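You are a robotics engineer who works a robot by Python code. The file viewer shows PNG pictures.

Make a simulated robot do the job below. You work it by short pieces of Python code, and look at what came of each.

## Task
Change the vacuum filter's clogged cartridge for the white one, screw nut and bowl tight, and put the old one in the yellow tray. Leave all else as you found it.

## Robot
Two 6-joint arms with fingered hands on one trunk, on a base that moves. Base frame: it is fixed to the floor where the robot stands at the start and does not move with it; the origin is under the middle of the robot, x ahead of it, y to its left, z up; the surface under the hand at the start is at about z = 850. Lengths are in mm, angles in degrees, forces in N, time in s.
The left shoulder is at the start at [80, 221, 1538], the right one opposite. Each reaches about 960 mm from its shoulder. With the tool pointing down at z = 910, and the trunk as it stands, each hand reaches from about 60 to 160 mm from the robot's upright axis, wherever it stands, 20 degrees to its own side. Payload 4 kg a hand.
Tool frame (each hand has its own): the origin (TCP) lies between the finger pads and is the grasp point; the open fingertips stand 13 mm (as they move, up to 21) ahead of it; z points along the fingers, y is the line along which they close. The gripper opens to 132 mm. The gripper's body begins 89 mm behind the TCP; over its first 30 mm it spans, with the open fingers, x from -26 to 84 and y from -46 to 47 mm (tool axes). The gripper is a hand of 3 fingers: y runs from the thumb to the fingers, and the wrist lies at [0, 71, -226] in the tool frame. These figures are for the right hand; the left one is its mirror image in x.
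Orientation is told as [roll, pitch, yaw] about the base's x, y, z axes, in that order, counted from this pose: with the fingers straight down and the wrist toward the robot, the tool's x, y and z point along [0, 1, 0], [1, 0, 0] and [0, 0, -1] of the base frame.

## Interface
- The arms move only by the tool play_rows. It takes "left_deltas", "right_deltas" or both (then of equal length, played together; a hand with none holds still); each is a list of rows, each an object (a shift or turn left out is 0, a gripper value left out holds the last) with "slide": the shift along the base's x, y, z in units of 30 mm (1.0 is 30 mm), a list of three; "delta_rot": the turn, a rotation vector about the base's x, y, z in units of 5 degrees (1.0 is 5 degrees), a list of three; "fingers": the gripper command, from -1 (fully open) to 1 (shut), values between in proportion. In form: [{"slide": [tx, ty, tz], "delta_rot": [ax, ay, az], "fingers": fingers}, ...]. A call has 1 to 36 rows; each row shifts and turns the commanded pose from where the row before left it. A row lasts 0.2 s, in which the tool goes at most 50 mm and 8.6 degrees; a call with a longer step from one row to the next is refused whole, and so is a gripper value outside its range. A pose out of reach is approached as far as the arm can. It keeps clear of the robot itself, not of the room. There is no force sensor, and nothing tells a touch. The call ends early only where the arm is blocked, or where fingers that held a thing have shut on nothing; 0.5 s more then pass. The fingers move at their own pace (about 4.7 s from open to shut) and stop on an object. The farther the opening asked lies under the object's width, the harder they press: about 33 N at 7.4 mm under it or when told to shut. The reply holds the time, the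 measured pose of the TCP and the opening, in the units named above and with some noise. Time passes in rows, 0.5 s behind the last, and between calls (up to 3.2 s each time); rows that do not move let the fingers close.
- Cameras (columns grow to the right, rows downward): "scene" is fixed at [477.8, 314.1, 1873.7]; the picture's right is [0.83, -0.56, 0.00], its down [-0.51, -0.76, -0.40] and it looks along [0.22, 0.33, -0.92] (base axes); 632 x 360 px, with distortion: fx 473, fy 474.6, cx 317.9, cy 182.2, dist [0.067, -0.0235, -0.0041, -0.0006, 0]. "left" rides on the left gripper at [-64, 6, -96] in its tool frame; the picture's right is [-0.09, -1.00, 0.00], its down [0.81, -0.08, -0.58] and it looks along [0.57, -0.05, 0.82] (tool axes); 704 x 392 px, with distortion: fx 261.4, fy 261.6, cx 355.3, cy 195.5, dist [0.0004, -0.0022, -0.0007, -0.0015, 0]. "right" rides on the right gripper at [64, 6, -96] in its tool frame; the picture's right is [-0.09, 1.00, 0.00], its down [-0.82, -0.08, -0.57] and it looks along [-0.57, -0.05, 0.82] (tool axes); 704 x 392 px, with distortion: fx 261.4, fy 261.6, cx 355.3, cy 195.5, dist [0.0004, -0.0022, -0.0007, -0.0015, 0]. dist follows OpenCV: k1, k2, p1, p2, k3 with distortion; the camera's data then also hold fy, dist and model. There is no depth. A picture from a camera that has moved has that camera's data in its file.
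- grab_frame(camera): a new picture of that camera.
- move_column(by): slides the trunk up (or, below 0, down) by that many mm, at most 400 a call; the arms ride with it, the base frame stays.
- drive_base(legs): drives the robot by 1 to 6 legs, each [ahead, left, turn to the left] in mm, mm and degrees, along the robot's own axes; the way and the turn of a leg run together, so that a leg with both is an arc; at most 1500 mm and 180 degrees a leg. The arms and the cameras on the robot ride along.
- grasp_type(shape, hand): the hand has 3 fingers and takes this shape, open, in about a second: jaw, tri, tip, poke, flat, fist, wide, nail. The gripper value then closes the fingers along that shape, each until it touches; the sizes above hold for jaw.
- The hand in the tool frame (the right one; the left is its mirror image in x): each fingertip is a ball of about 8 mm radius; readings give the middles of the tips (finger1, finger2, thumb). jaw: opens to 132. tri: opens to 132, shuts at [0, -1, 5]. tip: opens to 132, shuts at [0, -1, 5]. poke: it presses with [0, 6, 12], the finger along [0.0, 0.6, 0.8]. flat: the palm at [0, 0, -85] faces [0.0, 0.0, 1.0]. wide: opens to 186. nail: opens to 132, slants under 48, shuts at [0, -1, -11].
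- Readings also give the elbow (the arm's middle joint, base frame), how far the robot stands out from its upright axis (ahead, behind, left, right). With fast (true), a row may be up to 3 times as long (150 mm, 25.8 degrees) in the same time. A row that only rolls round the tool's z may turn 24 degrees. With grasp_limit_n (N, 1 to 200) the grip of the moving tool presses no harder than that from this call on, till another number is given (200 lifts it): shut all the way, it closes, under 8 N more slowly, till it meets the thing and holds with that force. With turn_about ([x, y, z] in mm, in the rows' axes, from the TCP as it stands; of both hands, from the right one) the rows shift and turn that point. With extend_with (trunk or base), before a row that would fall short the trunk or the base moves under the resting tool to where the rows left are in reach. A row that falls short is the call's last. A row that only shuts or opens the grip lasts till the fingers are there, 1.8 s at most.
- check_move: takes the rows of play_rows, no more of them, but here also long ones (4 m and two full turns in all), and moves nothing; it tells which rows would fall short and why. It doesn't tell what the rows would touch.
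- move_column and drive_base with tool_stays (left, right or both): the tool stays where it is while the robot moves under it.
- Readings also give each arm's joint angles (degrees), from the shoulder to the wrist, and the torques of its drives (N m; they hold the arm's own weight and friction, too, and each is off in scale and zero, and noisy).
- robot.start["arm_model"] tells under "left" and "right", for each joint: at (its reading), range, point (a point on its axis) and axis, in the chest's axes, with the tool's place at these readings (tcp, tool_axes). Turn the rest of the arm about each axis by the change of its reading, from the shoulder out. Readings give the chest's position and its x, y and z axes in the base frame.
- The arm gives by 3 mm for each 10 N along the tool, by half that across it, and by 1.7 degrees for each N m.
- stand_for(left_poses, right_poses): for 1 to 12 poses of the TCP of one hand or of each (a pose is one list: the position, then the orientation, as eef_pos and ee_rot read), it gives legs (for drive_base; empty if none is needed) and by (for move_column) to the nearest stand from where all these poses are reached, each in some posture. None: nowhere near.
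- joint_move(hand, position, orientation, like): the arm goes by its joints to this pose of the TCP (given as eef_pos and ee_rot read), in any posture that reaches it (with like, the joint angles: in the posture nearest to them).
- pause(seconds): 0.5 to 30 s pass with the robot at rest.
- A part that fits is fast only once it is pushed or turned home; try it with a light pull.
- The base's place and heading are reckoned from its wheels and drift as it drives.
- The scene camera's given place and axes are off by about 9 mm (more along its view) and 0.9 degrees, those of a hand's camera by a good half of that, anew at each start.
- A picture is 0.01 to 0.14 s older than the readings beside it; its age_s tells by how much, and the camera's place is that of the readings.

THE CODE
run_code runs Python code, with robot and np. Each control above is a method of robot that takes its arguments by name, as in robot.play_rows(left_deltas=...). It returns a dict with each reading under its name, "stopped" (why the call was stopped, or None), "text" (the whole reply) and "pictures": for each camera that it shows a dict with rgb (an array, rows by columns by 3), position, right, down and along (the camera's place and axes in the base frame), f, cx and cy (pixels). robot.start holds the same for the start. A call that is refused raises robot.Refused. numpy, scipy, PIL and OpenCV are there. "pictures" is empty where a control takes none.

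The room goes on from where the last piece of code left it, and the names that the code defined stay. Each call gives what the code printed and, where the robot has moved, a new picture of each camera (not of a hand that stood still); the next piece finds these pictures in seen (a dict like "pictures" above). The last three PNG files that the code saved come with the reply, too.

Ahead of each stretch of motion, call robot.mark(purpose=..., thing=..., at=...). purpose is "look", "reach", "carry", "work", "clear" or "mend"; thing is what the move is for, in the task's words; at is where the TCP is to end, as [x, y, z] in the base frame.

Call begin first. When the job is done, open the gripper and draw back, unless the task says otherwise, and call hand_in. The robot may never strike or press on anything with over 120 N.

Request:
begin()

```text
The code runs in /workdir/runs/start0.
time_s: 0.0
left_eef_pos: [728.2, 220.3, 1007.3]
left_ee_rot: [-0.1, -28.6, 0.0]
left_gripper_width: 131.9
left_shape: jaw
left_fingertips: [[-12.5, 74.1, 4.7], [11.6, 73.8, 4.7], [-0.6, -74.5, 3.5]]
left_joint angles: [0.0, 36.7, 0.0, 56.6, 0.0, -104.5, -0.1]
left_joint torques: [0.13, 20.85, 0.64, 7.42, 0.07, -0.02, 0.02]
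left_elbow: [333.7, 221.0, 1259.0]
right_eef_pos: [561.0, 85.8, 984.7]
right_ee_rot: [-0.2, 0.2, 0.0]
right_gripper_width: 131.8
right_shape: jaw
right_fingertips: [[11.8, 74.1, 5.2], [-11.5, 73.9, 4.2], [-0.3, -75.0, 4.5]]
right_joint angles: [-29.2, 45.9, 0.0, 35.3, 20.3, -115.8, 32.4]
right_joint torques: [-0.07, 20.19, -0.26, 8.1, 0.01, 0.1, -0.09]
right_elbow: [335.5, -77.5, 1307.2]
trunk travel left (down, up): [-790.0, 50.0]
robot x, y, heading: [-1.0, 0.8, -0.2]
stands out: [807.0, 290.0, 294.0, 317.0]
chest position: [5.3, 1.8, 1537.0]
chest axes: [[1.0, 0.0, -0.0035], [0.0, 1.0, -0.0009], [0.0035, 0.0009, 1.0]]
at 0 s; pictures: scene, right, left
```

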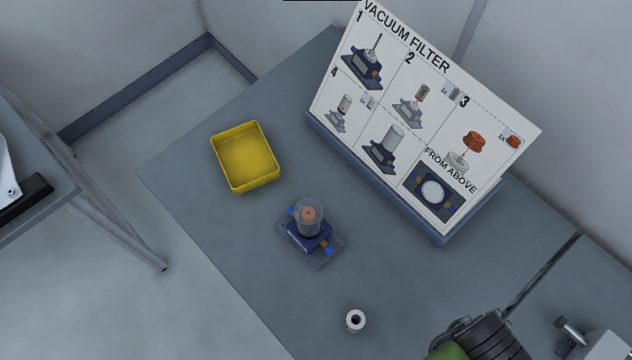

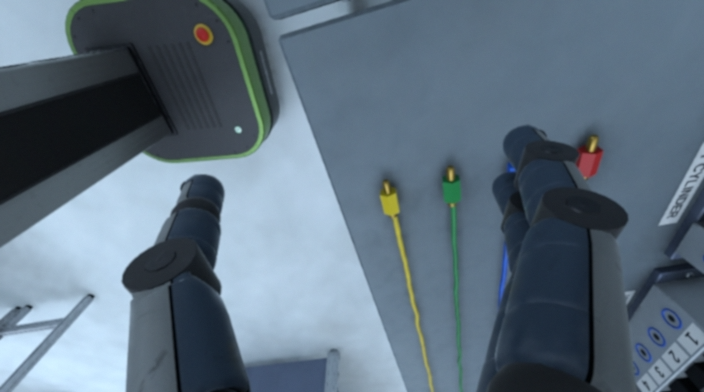

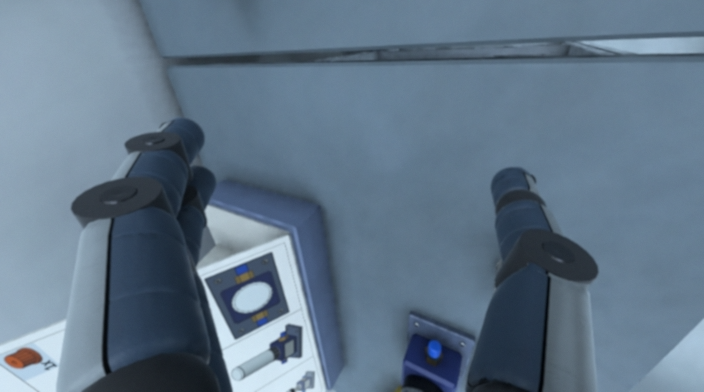

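```python
import cv2, json
from PIL import Image
s=robot.start
for k,v in s.items():
    if k not in('pictures','text'): print(k, v)
for c,p in s['pictures'].items():
    print(c,{k:(v if k!='rgb' else v.shape) for k,v in p.items()})
def crop(p,x0,y0,x1,y1,sc,name):
    im=p['rgb'] if isinstance(p,dict) else p
    Image.fromarray(im[y0:y1,x0:x1].astype(np.uint8)).resize(((x1-x0)*sc,(y1-y0)*sc),Image.BICUBIC).save(name)
sp=s['pictures']['scene']
crop(sp,300,0,550,250,4,'a.png')
crop(sp,255,180,385,345,7,'b.png')
```

```text
stopped None
time_s 0.0
left_eef_pos [728.2, 220.3, 1007.3]
left_ee_rot [-0.1, -28.6, 0.0]
left_gripper_width 131.9
left_shape jaw
left_fingertips [[-12.5, 74.1, 4.7], [11.6, 73.8, 4.7], [-0.6, -74.5, 3.5]]
left_joint angles [0.0, 36.7, 0.0, 56.6, 0.0, -104.5, -0.1]
left_joint torques [0.13, 20.85, 0.64, 7.42, 0.07, -0.02, 0.02]
left_elbow [333.7, 221.0, 1259.0]
right_eef_pos [561.0, 85.8, 984.7]
right_ee_rot [-0.2, 0.2, 0.0]
right_gripper_width 131.8
right_shape jaw
right_fingertips [[11.8, 74.1, 5.2], [-11.5, 73.9, 4.2], [-0.3, -75.0, 4.5]]
right_joint angles [-29.2, 45.9, 0.0, 35.3, 20.3, -115.8, 32.4]
right_joint torques [-0.07, 20.19, -0.26, 8.1, 0.01, 0.1, -0.09]
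right_elbow [335.5, -77.5, 1307.2]
trunk travel left (down, up) [-790.0, 50.0]
robot x, y, heading [-1.0, 0.8, -0.2]
stands out [807.0, 290.0, 294.0, 317.0]
chest position [5.3, 1.8, 1537.0]
chest axes [[1.0, 0.0, -0.0035], [0.0, 1.0, -0.0009], [0.0035, 0.0009, 1.0]]
arm_model {'left': {'at': [-0.01, 36.7, 0.0, 56.59, -0.01, -104.5, -0.05], 'range': [[-107.0, 107.0], [-66.0, 124.0], [0.0, 0.0], [2.0, 147.0], [-164.0, 164.0], [-115.0, 115.0], [-172.0, 172.0]], 'point': [[74.2, 219.4, 104.2], [74.5, 219.5, 0.6], [142.1, 219.5, -89.4], [330.1, 219.7, -276.5], [441.6, 219.7, -307.7], [673.7, 219.7, -293.5], [660.4, 219.7, -362.2]], 'axis': [[-0.0035, -0.0009, 1.0], [-0.0001, -1.0, -0.0009], [0.0, 0.0, 0.0], [-0.0001, -1.0, -0.0009], [-0.9981, 0.0001, -0.0609], [-0.0001, -1.0, -0.0011], [0.1909, -0.0011, 0.9816]], 'slides': [False, False, False, False, False, False, False], 'tcp': [721.3, 219.8, -525.1], 'tool_axes': [[0.001, 1.0, 0.001], [0.8747, -0.0013, 0.4847], [0.4847, 0.0004, -0.8747]]}, 'right': {'at': [-29.2, 45.86, 0.0, 35.33, 20.32, -115.82, 32.38], 'range': [[-107.0, 107.0], [-66.0, 124.0], [0.0, 0.0], [2.0, 147.0], [-164.0, 164.0], [-115.0, 115.0], [-172.0, 172.0]], 'point': [[74.2, -222.3, 103.8], [74.5, -222.2, 0.2], [145.3, -182.7, -77.9], [333.3, -77.8, -232.7], [422.9, -27.8, -286.6], [623.6, 84.3, -321.4], [578.9, 84.4, -375.2]], 'axis': [[0.0035, 0.0009, -1.0], [0.4879, -0.8729, 0.0009], [0.0, 0.0, 0.0], [0.4879, -0.8729, 0.0009], [0.8631, 0.4823, -0.1496], [0.4123, -0.8442, -0.3425], [-0.6383, 0.0005, -0.7698]], 'slides': [False, False, False, False, False, False, False], 'tcp': [554.2, 84.5, -547.4], 'tool_axes': [[-0.0002, 1.0, 0.0008], [1.0, 0.0001, 0.0058], [0.0058, 0.0008, -1.0]]}}
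scene {'position': array([ 477.8,  314.1, 1873.7]), 'right': array([ 0.8286, -0.5598,  0.    ]), 'down': array([-0.5138, -0.7605, -0.397 ]), 'along': array([ 0.2223,  0.3289, -0.9178]), 'f': 473.0, 'cx': 317.9, 'cy': 182.2, 'fy': 474.6, 'dist': array([ 0.067 , -0.0235, -0.0041, -0.0006,  0.    ]), 'model': 'radial', 'age_s': 0.036, 'rgb': (360, 632, 3)}
right {'position': array([ 568. ,  150.3, 1082.5]), 'right': array([ 9.958e-01, -9.160e-02, -5.000e-04]), 'down': array([-0.0746, -0.8146,  0.5752]), 'along': array([-0.0531, -0.5728, -0.818 ]), 'f': 261.4, 'cx': 355.3, 'cy': 195.5, 'fy': 261.6, 'dist': array([ 0.0004, -0.0022, -0.0007, -0.0015,  0.    ]), 'model': 'radial', 'age_s': 0.025, 'rgb': (392, 704, 3)}
left {'position': array([ 687.7,  157. , 1095.3]), 'right': array([-0.8748, -0.0901, -0.476 ]), 'down': array([-0.3394,  0.8153,  0.4691]), 'along': array([ 0.3458,  0.572 , -0.7438]), 'f': 261.4, 'cx': 355.3, 'cy': 195.5, 'fy': 261.6, 'dist': array([ 0.0004, -0.0022, -0.0007, -0.0015,  0.    ]), 'model': 'radial', 'age_s': 0.037, 'rgb': (392, 704, 3)}
at 0 s; pictures: a.png, b.png
```

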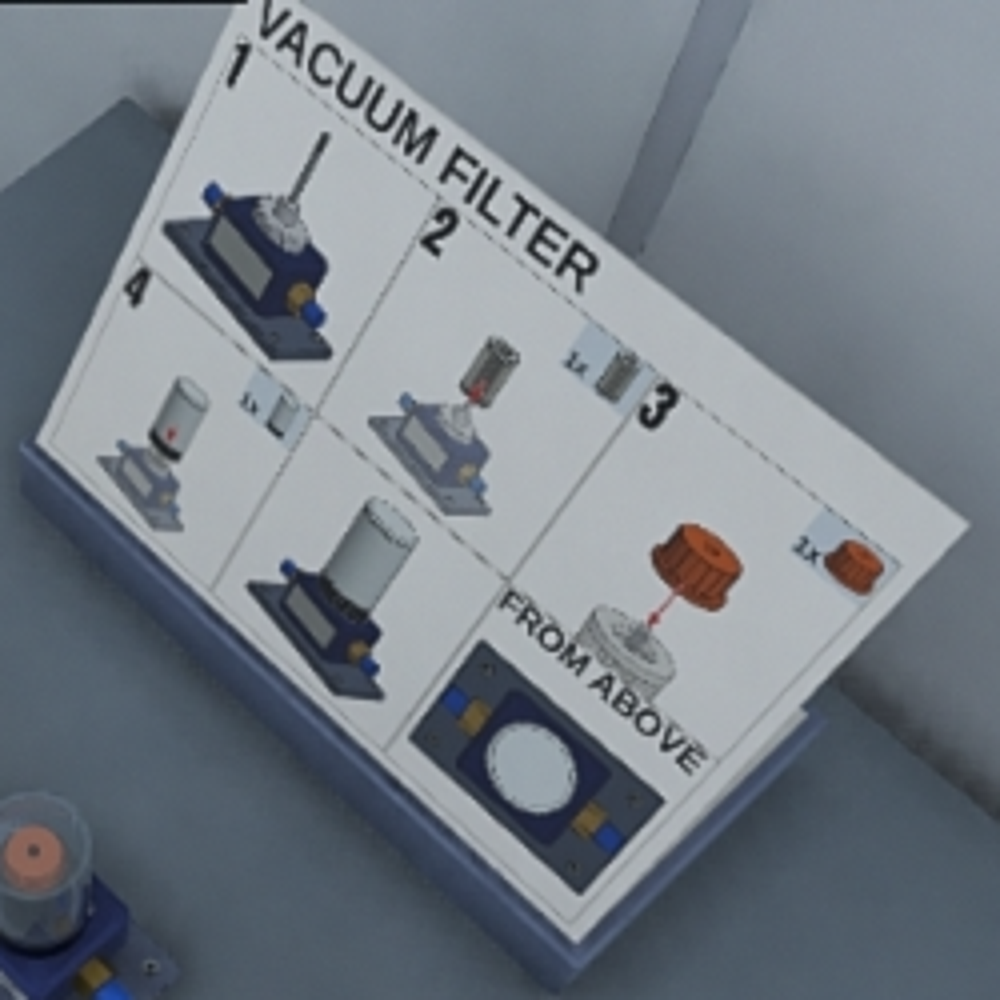

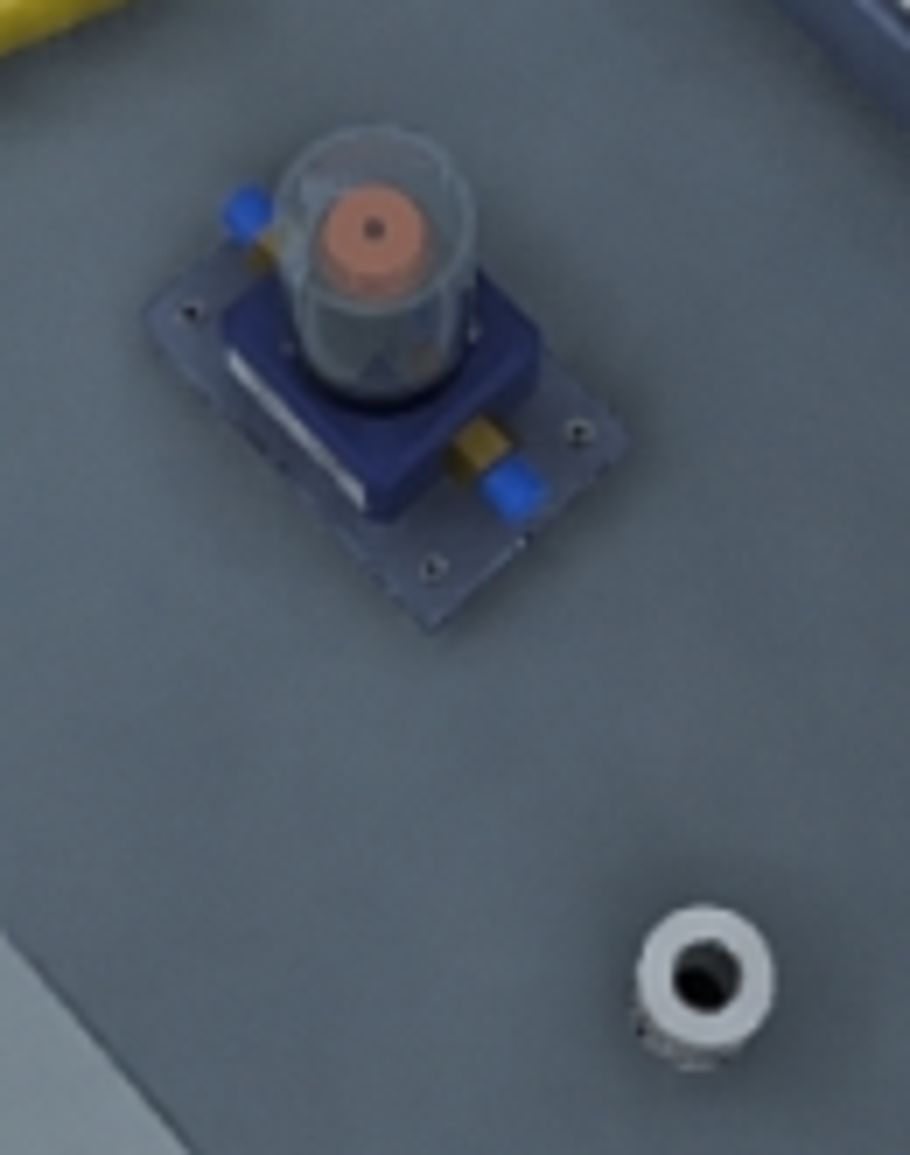

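```python
from scipy.spatial.transform import Rotation as Rot
def K(p): return np.array([[p['f'],0,p['cx']],[0,p.get('fy',p['f']),p['cy']],[0,0,1.]])
def CR(p): return np.array([p['right'],p['down'],p['along']])
def ray(p,u,v):
    x=cv2.undistortPoints(np.array([[[u,v]]],float),K(p),np.array(p['dist'],float))[0,0]
    d=CR(p).T@np.array([x[0],x[1],1.]); return np.array(p['position'],float),d/np.linalg.norm(d)
def onz(p,u,v,z):
    o,d=ray(p,u,v); return o+d*(z-o[2])/d[2]
def proj(p,P):
    P=np.atleast_2d(np.array(P,float)); Q=(P-p['position'])@CR(p).T
    return cv2.projectPoints(Q,np.zeros(3),np.zeros(3),K(p),np.array(p['dist'],float))[0][:,0]
def tri(obs):
    A=np.zeros((3,3));b=np.zeros(3)
    rs=[ray(*o) for o in obs]
    for o,d in rs:
        M=np.eye(3)-np.outer(d,d);A+=M;b+=M@o
    X=np.linalg.solve(A,b)
    return X,[round(float(np.linalg.norm(np.cross(X-o,d))),2) for o,d in rs]
def avg(cam,n=6):
    ps=[robot.grab_frame(camera=cam)['pictures'][cam] for i in range(n)]
    p=dict(ps[-1]); p['rgb']=np.mean([q['rgb'].astype(float) for q in ps],0).round().astype(np.uint8)
    for k in('position','right','down','along'): p[k]=np.mean([q[k] for q in ps],0)
    return p
np.set_printoptions(precision=2,suppress=True)
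S0=avg('scene',10); L0=avg('left',6)
crop(S0,255,180,385,345,7,'b.png')
crop(L0,0,0,704,392,2,'a.png')
crop(S0,0,0,632,360,2,'c.png')
for n,(u,v,z) in dict(plateA=(255+145/7,180+315/7,855),plateB=(255+430/7,180+628/7,855),plateC=(255+630/7,180+438/7,855),nut=(255+374/7,180+229/7,960),cart=(255+706/7,180+975/7,900),
  trayA=(210,137,880),trayB=(257,119,880),trayC=(281,172,880),trayD=(234,192,880),corner=(135,173,850),edge=(295,359,850),bA=(305,115,850),bB=(442,248,850),bC=(506,180,850),seam1=(580,233,850),seam2=(507,313,850)).items():
    print(n,onz(S0,u-.5,v-.5,z))
print(robot.grab_frame(camera='scene')['text'])
```

```text
plateA [586.55 647.1  855.  ]
plateB [606.   511.33 855.  ]
plateC [692.56 526.11 855.  ]
nut [644.78 597.62 960.  ]
cart [610.08 376.63 900.  ]
trayA [570.96 911.76 880.  ]
trayB [688.98 891.99 880.  ]
trayC [661.91 740.77 880.  ]
trayD [547.23 758.11 880.  ]
corner [381.47 942.59 850.  ]
edge [469.71 386.32 850.  ]
bA [801.01 852.3  850.  ]
bB [864.59 396.99 850.  ]
bC [1093.2   440.07  850.  ]
seam1 [1138.04  254.48  850.  ]
seam2 [886.03 215.32 850.  ]
taken
at 0 s; pictures: b.png, a.png, c.png
```

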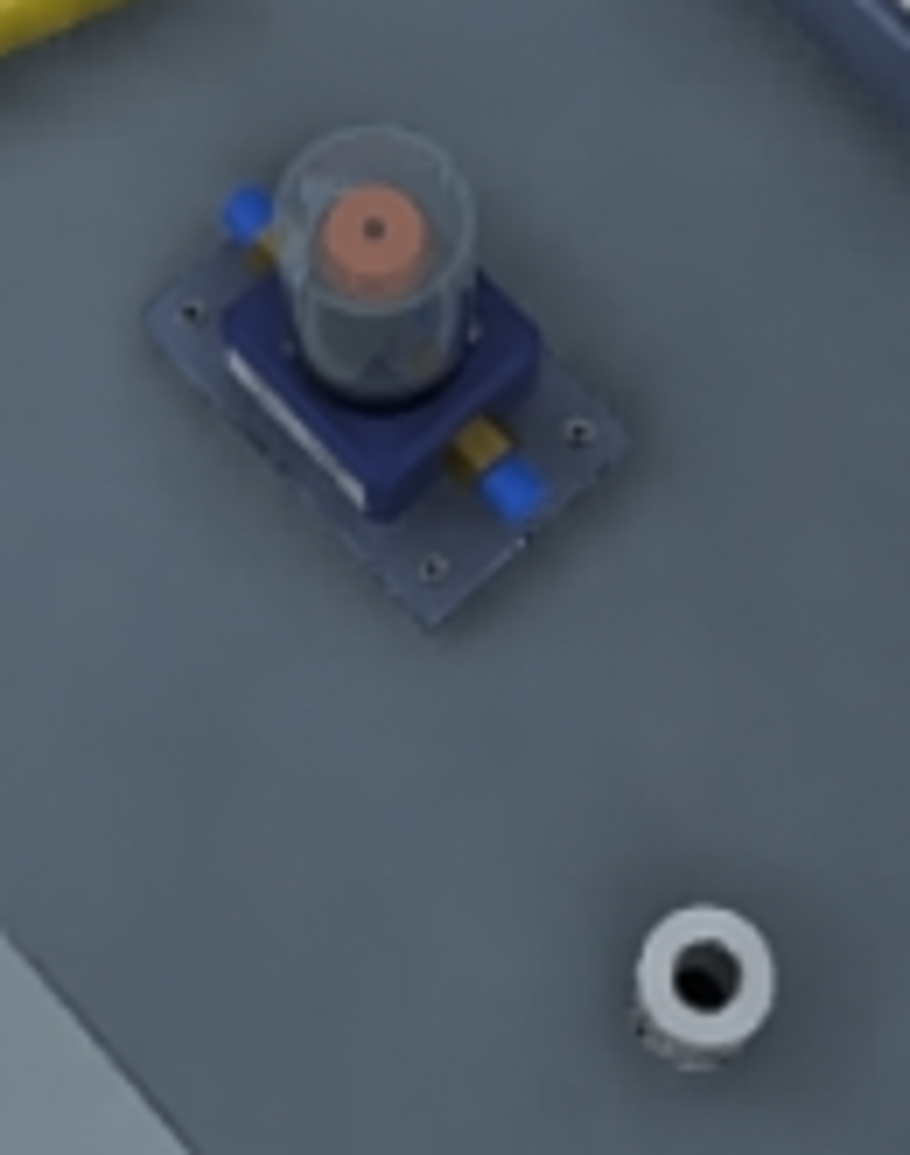

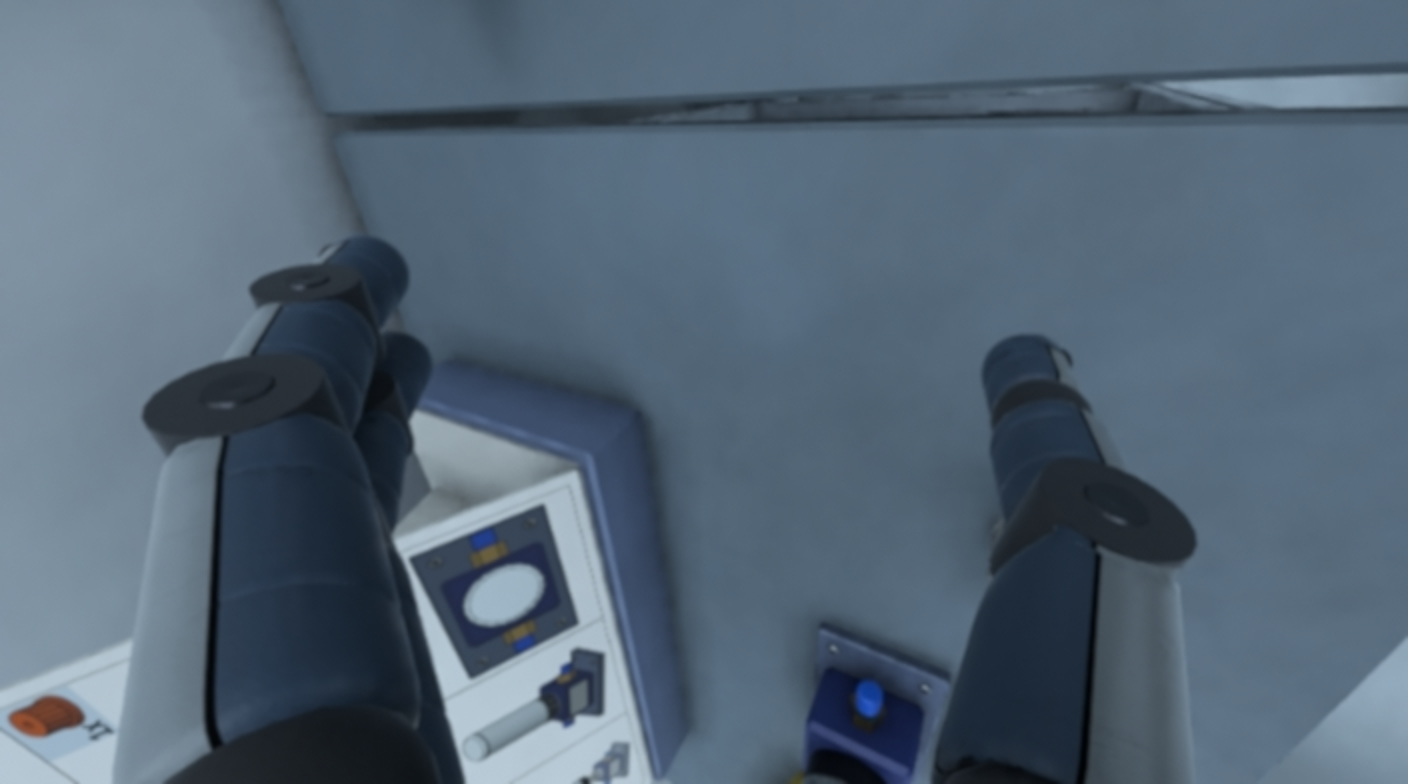

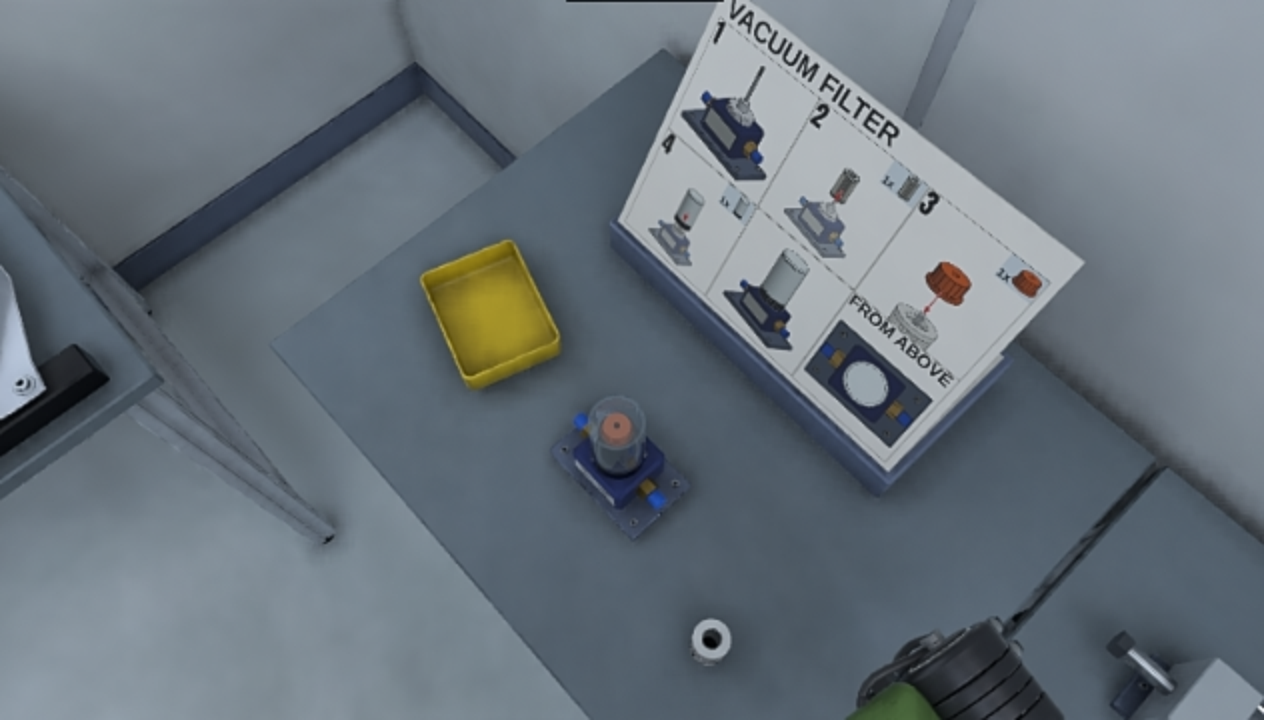

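```python
from scipy.optimize import least_squares
AM=robot.start['arm_model']
R0=np.array([[0,1,0],[1,0,0],[0,0,-1.]]).T
def Rof(rpy): return Rot.from_euler('xyz',rpy,degrees=True).as_matrix()@R0
def rpyof(R): return Rot.from_matrix(R@R0.T).as_euler('xyz',degrees=True)
def rodr(a,t):
    Kx=np.array([[0,-a[2],a[1]],[a[2],0,-a[0]],[-a[1],a[0],0]]);return np.eye(3)+np.sin(t)*Kx+(1-np.cos(t))*Kx@Kx
def fk(h,q,pts=False):
    m=AM[h];R=np.eye(3);t=np.zeros(3);P=[];A=[]
    for i in range(7):
        a=np.array(m['axis'][i]);p=np.array(m['point'][i])
        P.append(R@p+t);A.append(R@a)
        if np.linalg.norm(a)<.5: continue
        Ri=rodr(a/np.linalg.norm(a),np.radians(q[i]-m['at'][i]))
        t=t+R@(p-Ri@p);R=R@Ri
    out=(R@np.array(m['tcp'])+t,R@np.array(m['tool_axes']).T)
    return out+(np.array(P),np.array(A)) if pts else out
def ik(h,p,R,q0,it=40):
    q=np.array(q0,float);idx=[0,1,3,4,5,6]
    for k in range(it):
        x,Rx,P,A=fk(h,q,True)
        e=np.r_[p-x,200*cv2.Rodrigues(R@Rx.T)[0].ravel()]
        if np.linalg.norm(e)<.2: return q,True
        J=np.array([np.r_[np.cross(A[i],x-P[i]),200*A[i]] for i in idx]).T
        dq=np.linalg.solve(J.T@J+25*np.eye(6),J.T@e)
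        dq*=min(1,.4/np.abs(dq).max())
        q[idx]+=np.degrees(dq)
    return q,False
def margin(h,q):
    r=np.array(AM[h]['range']);idx=[0,1,3,4,5,6]
    return min(np.min((q-r[:,0])[idx]),np.min((r[:,1]-q)[idx]))
print(Rof([-0.1,-28.6,0]).T)
for h,sy in(('right',-1),):
  for p in ([450,0,-550],[450,0,-400],[550,0,-400],[550,0,-300],[550,-220,-300]):
    print(h,p)
    for sg in(1,-1):
        q=np.array(AM[h]['at'])
        for yaw in range(0,sg*241,sg*10):
            q,ok=ik(h,np.array(p,float),Rof([0,0,yaw]),q)
            if yaw%30==0: print('  ',yaw,ok,q.round(0),round(margin(h,q)))
```

```text
[[ 0.    1.   -0.  ]
 [ 0.88  0.    0.48]
 [ 0.48 -0.   -0.88]]
right [450, 0, -550]
   0 True [ -27.   18.    0.   81.   24. -134.   38.] -19
   30 True [ -31.   20.    0.   79.    1. -139.    1.] -24
   60 True [ -35.   18.    0.   81.  -23. -134.  -36.] -19
   90 True [ -38.   15.    0.   86.  -37. -122.  -66.] -7
   120 True [ -40.   10.    0.   93.  -41. -106.  -91.] 9
   150 True [ -39.    4.    0.  100.  -37.  -88. -115.] 27
   180 True [ -36.   -0.    0.  105.  -23.  -72. -143.] 29
   210 True [ -31.   -2.    0.  107.   -0.  -65. -179.] -7
   240 True [ -25.   -0.    0.  105.   23.  -72. -215.] -43
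   0 True [ -27.   18.    0.   81.   24. -134.   38.] -19
   -30 True [ -23.   15.    0.   86.   37. -122.   67.] -7
   -60 True [ -21.    9.    0.   93.   41. -105.   92.] 10
   -90 True [-22.   4.   0. 100.  37. -87. 116.] 28
   -120 True [-25.  -0.   0. 105.  23. -72. 145.] 27
   -150 True [-31.  -2.   0. 107.  -0. -65. 181.] -9
   -180 True [-36.  -0.   0. 105. -23. -72. 217.] -45
   -210 True [-39.   4.   0. 100. -37. -88. 245.] -73
   -240 True [ -40.   10.    0.   93.  -41. -106.  269.] -97
right [450, 0, -400]
   0 True [ -26.   24.    0.   98.   40. -154.   58.] -39
   30 True [ -31.   25.    0.   96.    1. -162.    2.] -47
   60 True [ -35.   24.    0.   98.  -39. -154.  -56.] -39
   90 True [ -38.   21.    0.  103.  -51. -139.  -87.] -24
   120 True [ -40.   17.    0.  110.  -49. -123. -109.] -8
   150 True [ -39.   12.    0.  117.  -39. -108. -130.] 7
   180 True [ -36.    8.    0.  122.  -22.  -96. -153.] 19
   210 True [ -31.    6.    0.  124.   -0.  -91. -179.] -7
   240 True [ -25.    8.    0.  122.   22.  -95. -206.] -34
   0 True [ -26.   24.    0.   98.   40. -154.   58.] -39
   -30 True [ -23.   21.    0.  103.   51. -139.   89.] -24
   -60 True [ -21.   17.    0.  110.   49. -122.  110.] -7
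   -90 True [ -22.   12.    0.  117.   39. -107.  131.] 8
   -120 True [-25.   8.   0. 122.  22. -95. 154.] 18
   -150 True [-31.   6.   0. 124.  -0. -91. 181.] -9
   -180 True [-36.   8.   0. 122. -22. -96. 207.] -35
   -210 True [ -39.   12.    0.  117.  -39. -108.  230.] -58
   -240 True [ -40.   17.    0.  110.  -49. -123.  251.] -79
right [550, 0, -400]
   0 True [ -22.   38.    0.   75.   27. -148.   41.] -33
   30 True [ -26.   39.    0.   73.   -6. -152.   -9.] -37
   60 True [ -29.   37.    0.   77.  -34. -144.  -54.] -29
   90 True [ -32.   33.    0.   84.  -46. -130.  -85.] -15
   120 True [ -33.   28.    0.   92.  -45. -114. -109.] 1
   150 True [ -32.   23.    0.  100.  -35. -100. -132.] 15
   180 True [ -29.   19.    0.  106.  -18.  -89. -157.] 15
   210 True [ -24.   18.    0.  107.    4.  -86. -185.] -13
   240 True [ -20.   20.    0.  104.   24.  -92. -212.] -40
   0 True [ -22.   38.    0.   75.   27. -148.   41.] -33
   -30 True [ -19.   34.    0.   81.   44. -135.   76.] -20
   -60 True [ -17.   29.    0.   89.   46. -120.  101.] -5
   -90 True [ -18.   24.    0.   98.   39. -104.  124.] 11
   -120 True [-20.  20.   0. 104.  24. -92. 148.] 23
   -150 True [-24.  18.   0. 107.   4. -86. 175.] -3
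   -180 True [-29.  19.   0. 106. -18. -89. 203.] -31
   -210 True [ -32.   23.    0.  100.  -35. -100.  228.] -56
   -240 True [ -33.   28.    0.   92.  -45. -114.  251.] -79
right [550, 0, -300]
   0 True [ -22.   44.    0.   81.   41. -158.   56.] -43
   30 True [ -26.   45.    0.   80.  -10. -164.  -13.] -49
   60 True [ -29.   43.    0.   83.  -48. -154.  -70.] -39
   90 True [ -32.   40.    0.   89.  -55. -138.  -98.] -23
   120 True [ -33.   35.    0.   98.  -50. -123. -120.] -8
   150 True [ -32.   31.    0.  106.  -37. -111. -140.] 4
   180 True [ -29.   28.    0.  111.  -18. -103. -161.] 11
   210 True [ -24.   27.    0.  113.    4. -101. -184.] -12
   240 True [ -20.   29.    0.  110.   25. -105. -206.] -34
   0 True [ -22.   44.    0.   81.   41. -158.   56.] -43
   -30 True [ -19.   41.    0.   87.   55. -144.   90.] -29
   -60 True [ -17.   37.    0.   95.   53. -128.  113.] -13
   -90 True [ -18.   33.    0.  103.   42. -115.  133.] 0
   -120 True [ -20.   29.    0.  110.   25. -105.  154.] 10
   -150 True [ -24.   27.    0.  113.    4. -101.  176.] -4
   -180 True [ -29.   28.    0.  111.  -18. -103.  199.] -27
   -210 True [ -32.   31.    0.  106.  -37. -111.  220.] -48
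   -240 True [ -33.   35.    0.   98.  -50. -123.  240.] -68
right [550, -220, -300]
   0 True [  -0.   38.    0.   92.    1. -171.    1.] -56
   30 True [  -4.   37.    0.   94.  -57. -160.  -76.] -45
   60 True [  -7.   34.    0.  100.  -62. -144. -102.] -29
   90 True [  -9.   30.    0.  107.  -55. -129. -121.] -14
   120 True [  -8.   26.    0.  115.  -42. -117. -140.] -2
   150 True [  -5.   23.    0.  121.  -23. -108. -159.] 7
   180 True [  -0.   22.    0.  123.   -0. -105. -180.] -8
   210 True [   5.   23.    0.  121.   23. -108. -201.] -29
   240 True [   8.   26.    0.  115.   42. -117. -220.] -48
   0 True [  -0.   38.    0.   92.    1. -171.    1.] -56
   -30 True [   4.   37.    0.   95.   57. -160.   76.] -45
   -60 True [   7.   34.    0.  100.   62. -144.  102.] -29
   -90 True [   8.   30.    0.  107.   55. -129.  121.] -14
   -120 True [   8.   26.    0.  115.   42. -117.  140.] -2
   -150 True [   5.   23.    0.  121.   23. -108.  159.] 7
   -180 True [  -0.   22.    0.  123.   -0. -105.  180.] -8
   -210 True [  -5.   23.    0.  121.  -23. -108.  201.] -29
   -240 True [  -8.   26.    0.  115.  -42. -117.  220.] -48
at 0 s; pictures: none, as the robot has not moved
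```

```python
h='left'
for z in(-560,-590,-620,-650,-700):
  for d in(250,300,350,400,450,480,510,540,570,600):
    p=np.array([74.3+d,219.5,z],float)
    q=np.array(AM[h]['at']);row=[]
    for yaw in range(0,181,15):
        q2,ok=ik(h,p,Rof([0,0,yaw]),q)
        if ok and q2[3]>0:q=q2
        row.append(('%4d'%round(margin(h,q2))) if ok else '   x')
        if yaw==0:qq=q2.round(0)
    print(z,d,''.join(row),qq)
```

```text
-560 250  -28 -27 -23 -18 -11  -3   6  16  23  21  19  16  -8 [  -0.   -9.    0.  112.    0. -143.    0.]
-560 300  -28 -27 -23 -18 -11  -2   7  16  26  26  25  14  -8 [  -0.   -2.    0.  105.    0. -143.    0.]
-560 350  -27 -26 -22 -16  -9  -1   8  17  27  32  30  12  -8 [  -0.    6.    0.   96.    0. -142.    0.]
-560 400  -25 -23 -20 -14  -8   0   9  18  28  36  29  11  -8 [  -0.   14.    0.   86.    0. -140.    0.]
-560 450  -21 -20 -17 -11  -5   3  11  20  29  38  29  11  -8 [  -0.   22.    0.   74.    0. -136.    0.]
-560 480  -18 -17 -14  -9  -3   5  13  22  30  39  29  11  -8 [  -0.   27.    0.   66.    0. -133.    0.]
-560 510  -14 -13 -10  -6   0   7  15  23  32  40  29  11  -8 [  -0.   33.    0.   55.    0. -129.    0.]
-560 540   -8  -8  -6  -2   3  10  17  26  34  42  29  11  -8 [  -0.   41.    0.   42.    0. -123.    0.]
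-560 570    x   6   3   4   8  14  20  28  36  44  30  12  -8 [  -0.   58.    0.    9.    0. -107.   -0.]
-560 600    x   x   x   x  15  19  25  32  39  47  31  12  -8 [  -0.   58.    0.   11.    0. -108.   -0.]
-590 250  -23 -22 -19 -14  -7   1  10  20  27  26  24  17  -8 [  -0.  -10.    0.  108.    0. -138.    0.]
-590 300  -23 -22 -19 -13  -7   1  10  20  30  31  29  15  -8 [  -0.   -2.    0.  100.    0. -138.    0.]
-590 350  -22 -21 -17 -12  -5   3  11  21  31  37  33  14  -8 [  -0.    6.    0.   91.    0. -137.    0.]
-590 400  -20 -19 -15 -10  -4   4  13  22  32  41  31  13  -8 [  -0.   14.    0.   81.    0. -135.    0.]
-590 450  -16 -15 -12  -7  -1   7  15  24  33  42  31  12  -8 [  -0.   22.    0.   69.    0. -131.    0.]
-590 480  -13 -12  -9  -4   2   9  17  25  34  43  31  12  -8 [  -0.   28.    0.   59.    0. -128.    0.]
-590 510   -8  -7  -5  -1   4  11  19  27  36  44  31  12  -8 [  -0.   35.    0.   48.    0. -123.    0.]
-590 540    0   0   1   4   8  14  21  30  38  46  32  13  -8 [  -0.   44.    0.   31.    0. -115.    0.]
-590 570    x   x   x  13  15  19  25  32  41  49  32  13  -8 [  -0.   55.    0.   11.    0. -106.   -0.]
-590 600    x   x   x   x   x  13  30  36  44  51  34  14  -8 [  -0.   56.    0.   11.    0. -106.   -0.]
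-620 250  -18 -17 -14  -9  -3   5  14  23  33  31  30  19  -8 [  -0.  -10.    0.  103.    0. -133.    0.]
-620 300  -18 -17 -14  -9  -2   5  14  24  34  36  35  17  -8 [  -0.   -2.    0.   95.    0. -133.    0.]
-620 350  -17 -16 -13  -8  -1   6  15  25  35  42  35  15  -8 [  -0.    6.    0.   86.    0. -132.    0.]
-620 400  -15 -13 -10  -6   1   8  17  26  35  45  34  14  -8 [  -0.   14.    0.   75.    0. -130.    0.]
-620 450  -10  -9  -7  -2   4  11  19  28  37  46  33  14  -8 [  -0.   23.    0.   62.    0. -125.    0.]
-620 480   -7  -6  -3   1   6  13  21  29  38  47  33  14  -8 [  -0.   29.    0.   52.    0. -122.    0.]
-620 510   -1   0   1   5   9  16  23  31  40  49  33  14  -8 [  -0.   37.    0.   39.    0. -116.    0.]
-620 540    x   x  12  11  14  19  26  34  42  51  34  14  -8 [  -0.   50.    0.   14.    0. -104.    0.]
-620 570    x   x   x   x   x  25  30  37  45  53  35  15  -8 [  -0.   53.    0.   11.    0. -103.   -0.]
-620 600    x   x   x   x   x   x   x  33  43  50  37  16  -8 [  -0.   54.    0.   11.    0. -103.   -0.]
-650 250  -13 -12  -9  -5   1   9  17  27  38  37  35  21  -8 [  -0.   -9.    0.   97.    0. -128.    0.]
-650 300  -13 -12  -9  -4   2   9  18  28  38  42  40  18  -8 [  -0.   -1.    0.   89.    0. -128.    0.]
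-650 350  -12 -11  -8  -3   3  10  19  28  38  48  38  17  -8 [  -0.    6.    0.   80.    0. -127.    0.]
-650 400   -9  -8  -5  -1   5  12  21  30  39  49  36  16  -8 [  -0.   15.    0.   69.    0. -124.    0.]
-650 450   -4  -4  -1   3   8  15  23  32  41  50  36  15  -8 [  -0.   24.    0.   55.    0. -119.    0.]
-650 480    0   1   3   6  11  17  25  34  43  52  36  15  -8 [  -0.   32.    0.   43.    0. -115.    0.]
-650 510   11  10  10  11  15  21  28  36  44  53  36  16  -8 [  -0.   44.    0.   20.    0. -104.    0.]
-650 540    x   x   x   x  21  25  31  38  47  55  37  16  -8 [  -0.   50.    0.   11.    0. -100.    0.]
-650 570    x   x   x   x   x   x  26  38  46  52  39  17  -8 [  -0.   51.    0.   11.    0. -101.   -0.]
-650 600    x   x   x   x   x   x   x   x  31  40  41  18  -8 [  -0.   52.    0.   11.    0. -101.   -0.]
-700 250   -5  -4  -1   3   9  16  24  33  44  42  40  25  -8 [  -0.   -7.    0.   87.    0. -120.    0.]
-700 300   -4  -3  -1   3   9  16  25  34  44  49  45  22  -8 [  -0.    0.    0.   79.    0. -119.    0.]
-700 350   -3  -2   1   5  11  18  26  35  45  55  43  20  -8 [  -0.    9.    0.   69.    0. -118.    0.]
-700 400    1   2   4   8  13  20  28  37  46  56  41  19  -8 [  -0.   18.    0.   56.    0. -114.    0.]
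-700 450    8   9  10  13  17  23  30  39  48  58  41  19  -8 [  -0.   30.    0.   37.    0. -107.    0.]
-700 480    x   x  14  19  22  26  33  41  50  59  41  19  -8 [ -0.  47.   0.   4.   0. -91.  -0.]
-700 510    x   x   x   x   x  27  37  44  52  56  42  19  -8 [ -0.  44.   0.  13.   0. -97.   0.]
-700 540    x   x   x   x   x   x   x  31  41  47  44  20  -8 [ -0.  47.   0.  11.   0. -96.  -0.]
-700 570    x   x   x   x   x   x   x   x  21  34  40  22  -8 [ -0.  48.   0.  11.   0. -97.  -0.]
-700 600    x   x   x   x   x   x   x   x   x   x  19  27  -8 [ -0.  49.   0.  11.   0. -97.  -0.]
at 0 s; pictures: none, as the robot has not moved
```

```python
def sc(u,v): return (S0,255+u/7-.5,180+v/7-.5)
print(tri([sc(578,432),(L0,833/2-.5,649/2-.5)]))
print(tri([sc(432,567),(L0,925/2-.5,688/2-.5)]))
print(tri([sc(630,438),(L0,821/2-.5,626/2-.5)]))
a=onz(*sc(190,313),856);b=onz(*sc(578,432),856);c=(a+b)/2;print('centre',c,a,b,onz(*sc(432,567),856))
for z in range(890,1030,10): print(z,(proj(S0,[c[0],c[1],z])[0]+.5-[255,180])*7)
print('bowl dia',np.linalg.norm(onz(*sc(277,218),990)-onz(*sc(477,218),990)),'nut',np.linalg.norm(onz(*sc(323,230),975)-onz(*sc(427,230),975)),'cart',np.linalg.norm(onz(*sc(638,975),905)-onz(*sc(774,975),905)))
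print('left table corner',onz(S0,80,190,850),onz(S0,80,190,750),'foot',onz(S0,165,269,0),onz(S0,0,243,850),onz(S0,0,90,850))
Rr=robot.start['pictures']['right']
for z in(150,200,300):print('base',onz(Rr,272,110,z),onz(Rr,240,20,z),onz(Rr,200,162,z))
print('table edges',onz(Rr,280,37,850),onz(Rr,400,390,850),onz(Rr,270,17,850),onz(L0,703,320,850),onz(L0,630,391,850))
crop(L0,380,280,500,392,8,'a.png')
```

```text
(array([679.67, 538.44, 846.12]), [2.08, 2.08])
(array([614.97, 527.27, 847.07]), [3.5, 3.5])
(array([693.78, 528.95, 839.39]), [2.06, 2.06])
centre [639.3  587.99 856.  ] [598.81 639.23 856.  ] [679.8  536.75 856.  ] [617.08 526.67 856.  ]
890 [381.03 339.24]
900 [380.46 329.2 ]
910 [379.89 318.97]
920 [379.31 308.56]
930 [378.71 297.95]
940 [378.1  287.15]
950 [377.49 276.14]
960 [376.86 264.92]
970 [376.22 253.49]
980 [375.56 241.84]
990 [374.89 229.95]
1000 [374.21 217.84]
1010 [373.52 205.48]
1020 [372.81 192.87]
bowl dia 56.69091872096435 nut 29.93515821289619 cart 38.4130892560654
left table corner [259.91 970.67 850.  ] [ 238.62 1034.81  750.  ] foot [ 218.5  1014.29    0.  ] [ 69.68 947.93 850.  ] [ 207.23 1329.8   850.  ]
base [ 247.73 -107.45  150.  ] [226.3  160.15 150.  ] [ -95.03 -283.58  150.  ]
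base [264.9  -93.63 200.  ] [244.62 159.62 200.  ] [ -59.48 -260.32  200.  ]
base [299.25 -65.99 300.  ] [281.27 158.56 300.  ] [  11.62 -213.79  300.  ]
table edges [509.41 139.54 850.  ] [ 605.51 -563.89  850.  ] [505.35 152.54 850.  ] [476.16 335.62 850.  ] [457.19 456.23 850.  ]
at 0 s; pictures: a.png
```

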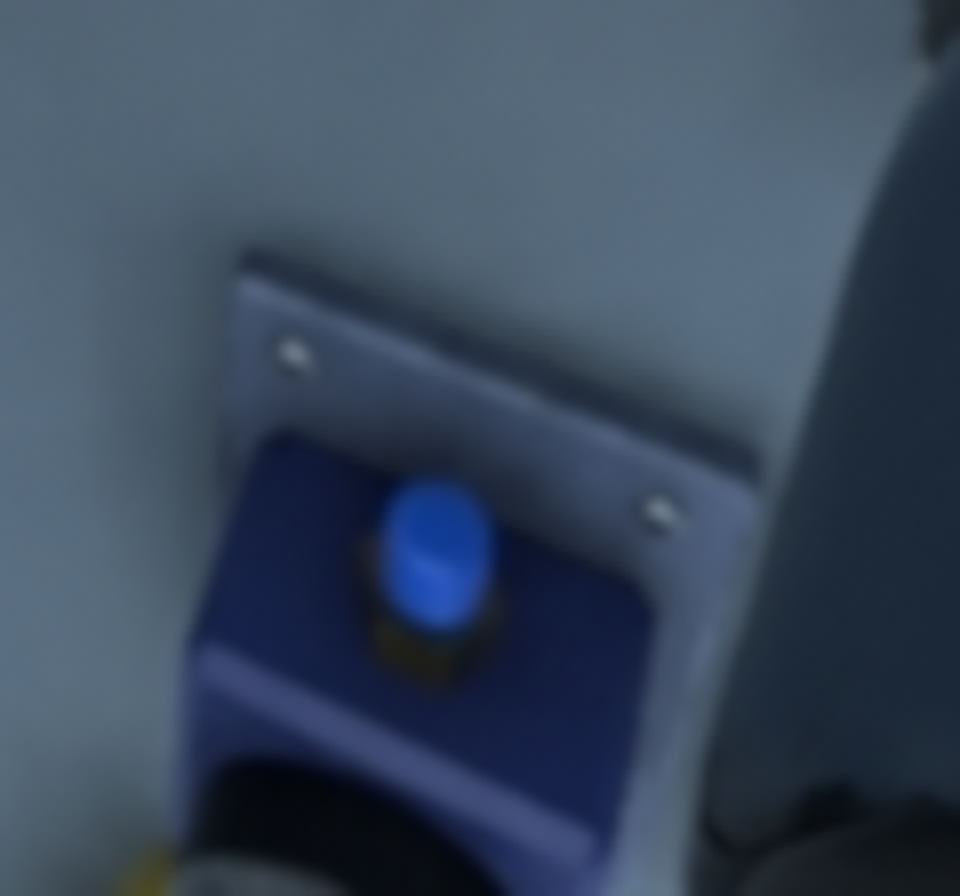

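```python
h='right'
for z in(-585,-595,-605,-615,-625):
    out=[]
    for d in range(500,570,5):
        q,ok=ik(h,np.array([74.3+d,-222.3,z],float),Rof([0,0,0]),[0,45,0,35,0,-115,0],80)
        if ok and margin(h,q)>0: out.append((d,round(q[3]),round(q[5])))
    print(z,out)
ST={'r':robot.start}
CMD={h:(np.array(robot.start[h+'_eef_pos']),Rof(robot.start[h+'_ee_rot'])) for h in('left','right')}
def rows_from(poses,start,fing=None):
    rows=[];p0,Ra=start
    for i,(p,R) in enumerate(poses):
        r={'slide':list((np.array(p)-p0)/30),'delta_rot':list(Rot.from_matrix(R@Ra.T).as_rotvec(degrees=True)/5)}
        if fing is not None:
            f=fing[i] if hasattr(fing,'__len__') else fing
            if f is not None: r['fingers']=float(f)
        rows.append(r);p0,Ra=np.array(p,float),R
    return rows
def lin(a,b,n,ease=False):
    a=np.array(a,float);b=np.array(b,float);t=np.arange(1,n+1)/n
    if ease:
        w=np.minimum(1,np.minimum(np.arange(n)+1,n-np.arange(n))/2.5);t=np.cumsum(w)/w.sum()
    return [a+(b-a)*s for s in t]
def P6(l): return [(v[:3],Rof(v[3:])) for v in l]
def cur(h): return np.r_[ST['r'][h+'_eef_pos'],ST['r'][h+'_ee_rot']]
for h,tg in(('right',[470,-80,1040,0,0,-130]),('left',[440,260,1000,-0,0,-135])):
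    q=np.array(AM[h]['at'])
    print(h)
    for v in lin(cur(h),tg,10):
        q,ok=ik(h,v[:3]-[5,2,1535],Rof(v[3:]),q);print(v.round(0),ok,q.round(0),round(margin(h,q)))
```

```text
-585 [(550, 24, -113)]
-595 [(540, 29, -114), (545, 23, -111)]
-605 [(530, 32, -114), (535, 27, -112), (540, 21, -109)]
-615 [(520, 35, -115), (525, 31, -113), (530, 26, -111), (535, 19, -107)]
-625 [(510, 37, -115), (515, 33, -113), (520, 29, -111), (525, 24, -109), (530, 13, -103)]
right
[552.  69. 990.  -0.   0. -13.] True [ -27.   39.    0.   48.   28. -117.   46.] -2
[543.  53. 996.  -0.   0. -26.] True [ -25.   33.    0.   60.   34. -117.   60.] -2
[ 534.   36. 1001.   -0.    0.  -39.] True [ -23.   28.    0.   70.   38. -114.   72.] 1
[ 525.   19. 1007.   -0.    0.  -52.] True [ -21.   23.    0.   78.   41. -110.   84.] 5
[ 516.    3. 1012.   -0.    0.  -65.] True [ -19.   18.    0.   86.   42. -105.   95.] 10
[ 506.  -14. 1018.   -0.    0.  -78.] True [ -17.   13.    0.   93.   41. -100.  105.] 15
[ 497.  -30. 1023.   -0.    0.  -91.] True [-16.   9.   0. 100.  38. -94. 115.] 21
[ 488.  -47. 1029.   -0.    0. -104.] True [-15.   5.   0. 106.  34. -89. 125.] 26
[ 479.  -63. 1034.   -0.    0. -117.] True [-14.   2.   0. 111.  29. -85. 136.] 30
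[ 470.  -80. 1040.    0.    0. -130.] True [-14.  -2.   0. 116.  23. -81. 147.] 25
left
[ 699.  224. 1007.   -0.  -26.  -14.] True [   1.   34.    0.   61.   -4. -109.  -15.] 6
[ 671.  228. 1006.   -0.  -23.  -27.] True [   2.   31.    0.   66.   -9. -112.  -31.] 3
[ 642.  232. 1005.   -0.  -20.  -40.] True [   2.   28.    0.   71.  -14. -114.  -47.] 1
[ 613.  236. 1004.   -0.  -17.  -54.] True [   1.   25.    0.   77.  -20. -113.  -62.] 2
[ 584.  240. 1004.   -0.  -14.  -68.] True [   1.   21.    0.   83.  -26. -111.  -76.] 4
[ 555.  244. 1003.   -0.  -11.  -81.] True [  -0.   16.    0.   89.  -30. -108.  -89.] 7
[ 526.  248. 1002.   -0.   -9.  -94.] True [  -1.   10.    0.   96.  -32. -103. -102.] 12
[ 498.  252. 1001.   -0.   -6. -108.] True [  -2.    4.    0.  103.  -33.  -96. -113.] 19
[ 469.  256. 1001.   -0.   -3. -122.] True [  -3.   -3.    0.  111.  -32.  -88. -124.] 27
[ 440.  260. 1000.    0.    0. -135.] True [  -2.  -10.    0.  117.  -29.  -79. -135.] 30
at 0 s; pictures: none, as the robot has not moved
```

```python
from scipy.spatial.transform import Slerp
def Rz(a): return Rot.from_euler('z',a,degrees=True).as_matrix()
def tiltR(yaw,t): return Rof([0,0,yaw])@Rot.from_euler('y',t,degrees=True).as_matrix()
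Rl=tiltR(-135,30);print(Rl.T,rpyof(Rl))
tl=np.r_[433,166,1000,rpyof(Rl)];tr=np.array([570,-45,1080,0,0,-135.])
for h,tg in(('right',tr),('left',tl)):
    q=np.array(AM[h]['at'])
    print(h)
    for v in lin(cur(h)+[0,0,45,0,0,0],tg,10):
        q,ok=ik(h,v[:3]-[5,2,1580],Rof(v[3:]),q);print(v.round(0),ok,q.round(0),round(margin(h,q)))
```

```text
[[ 0.61 -0.61  0.5 ]
 [-0.71 -0.71  0.  ]
 [ 0.35 -0.35 -0.87]] [  30.    0. -135.]
right
[ 562.   73. 1035.   -0.    0.  -14.] True [ -27.   42.    0.   43.   27. -115.   45.] 0
[ 563.   60. 1040.   -0.    0.  -27.] True [ -24.   37.    0.   52.   33. -113.   58.] 2
[ 564.   47. 1045.   -0.    0.  -40.] True [ -22.   33.    0.   60.   38. -110.   71.] 5
[ 565.   33. 1050.   -0.    0.  -54.] True [ -20.   29.    0.   67.   40. -105.   82.] 10
[ 566.   20. 1055.   -0.    0.  -68.] True [ -19.   26.    0.   74.   41. -100.   94.] 15
[ 566.    7. 1060.   -0.    0.  -81.] True [-18.  23.   0.  80.  40. -94. 104.] 21
[ 567.   -6. 1065.   -0.    0.  -94.] True [-17.  20.   0.  85.  37. -88. 116.] 27
[ 568.  -19. 1070.   -0.    0. -108.] True [-16.  17.   0.  90.  33. -83. 127.] 32
[ 569.  -32. 1075.   -0.    0. -122.] True [-16.  15.   0.  93.  26. -78. 139.] 33
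[ 570.  -45. 1080.    0.    0. -135.] True [-16.  13.   0.  97.  19. -75. 152.] 20
left
[ 699.  215. 1047.    3.  -26.  -14.] True [  -1.   33.    0.   61.   -5. -108.  -12.] 7
[ 669.  209. 1042.    6.  -23.  -27.] True [  -2.   29.    0.   68.  -12. -111.  -24.] 4
[ 640.  204. 1037.    9.  -20.  -40.] True [  -4.   24.    0.   75.  -19. -111.  -37.] 4
[ 610.  199. 1031.   12.  -17.  -54.] True [  -6.   18.    0.   82.  -25. -108.  -48.] 7
[ 581.  193. 1026.   15.  -14.  -68.] True [  -8.   12.    0.   90.  -29. -103.  -59.] 12
[ 551.  188. 1021.   18.  -11.  -81.] True [-10.   5.   0.  97. -33. -97. -68.] 18
[ 522.  182. 1016.   21.   -9.  -94.] True [-11.  -3.   0. 104. -34. -87. -77.] 28
[ 492.  177. 1010.   24.   -6. -108.] True [-12. -10.   0. 109. -33. -76. -85.] 38
[ 463.  171. 1005.   27.   -3. -122.] True [-10. -18.   0. 113. -30. -62. -94.] 34
[ 433.  166. 1000.   30.    0. -135.] True [  -7.  -24.    0.  116.  -21.  -47. -109.] 31
at 0 s; pictures: none, as the robot has not moved
```

```python
def show(r,hs=('left','right')):
    ST['r']=r
    print('t',r['time_s'],'stopped',r['stopped'],'chest',r['chest position'])
    for h in hs: print(h,r[h+'_eef_pos'],r[h+'_ee_rot'],'w',r[h+'_gripper_width'],'q',r[h+'_joint angles'],'tau',r[h+'_joint torques'],'tips',r[h+'_fingertips'])
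def fv(w): return 1-2*w/132.
robot.mark(purpose='reach',thing='bowl of the vacuum filter',at=[655,495,1080])
show(robot.move_column(by=45))
n=20
lr=np.array(lin(cur('right'),tr,n,True));ll=np.array(lin(cur('left'),tl,n,True))
t=np.arange(1,n+1)/n
lr[:,1]=cur('right')[1]+(tr[1]-cur('right')[1])*(1-(1-t)**2.5)
lr[:,0]+=25*np.sin(np.pi*t**.6)
ll[:,1]=cur('left')[1]+(tl[1]-cur('left')[1])*t**3
RL=rows_from(P6(ll),P6([cur('left')])[0]);RR=rows_from(P6(lr),P6([cur('right')])[0])
c=robot.check_move(left_deltas=RL,right_deltas=RR);print(c)
```

```text
t 1.3 stopped None chest [5.4, 1.6, 1583.1]
left [730.2, 221.6, 1050.9] [0.0, -28.5, 0.0] w 131.9 q [0.0, 36.8, 0.0, 56.5, 0.0, -104.6, -0.1] tau [-0.11, 20.22, 0.61, 7.51, 0.06, -0.11, 0.03] tips [[-12.5, 74.1, 4.7], [11.6, 73.8, 4.7], [-0.6, -74.5, 3.5]]
right [562.2, 85.6, 1030.2] [-0.2, 0.2, 0.0] w 131.8 q [-29.2, 46.0, 0.0, 35.0, 20.3, -115.7, 32.3] tau [-0.67, 19.67, 0.5, 7.38, 0.05, -0.04, -0.04] tips [[11.8, 74.1, 5.2], [-11.5, 73.9, 4.2], [-0.3, -75.0, 4.5]]
{'stopped': None, 'text': 'every row is in reach\nleft fingertips at the last pose, as now bent (base frame): [[371.0, 119.0, 991.0], [386.0, 104.0, 1003.0], [483.0, 217.0, 998.0]]\nright fingertips at the last pose, as now bent (base frame): [[523.0, -106.0, 1077.0], [506.0, -89.0, 1077.0], [620.0, 7.0, 1078.0]]', 'every row is in reach': '', 'left fingertips at the last pose, as now bent (base frame)': [[371.0, 119.0, 991.0], [386.0, 104.0, 1003.0], [483.0, 217.0, 998.0]], 'right fingertips at the last pose, as now bent (base frame)': [[523.0, -106.0, 1077.0], [506.0, -89.0, 1077.0], [620.0, 7.0, 1078.0]], 'pictures': {}}
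at 1 s; pictures: scene, right, left
```

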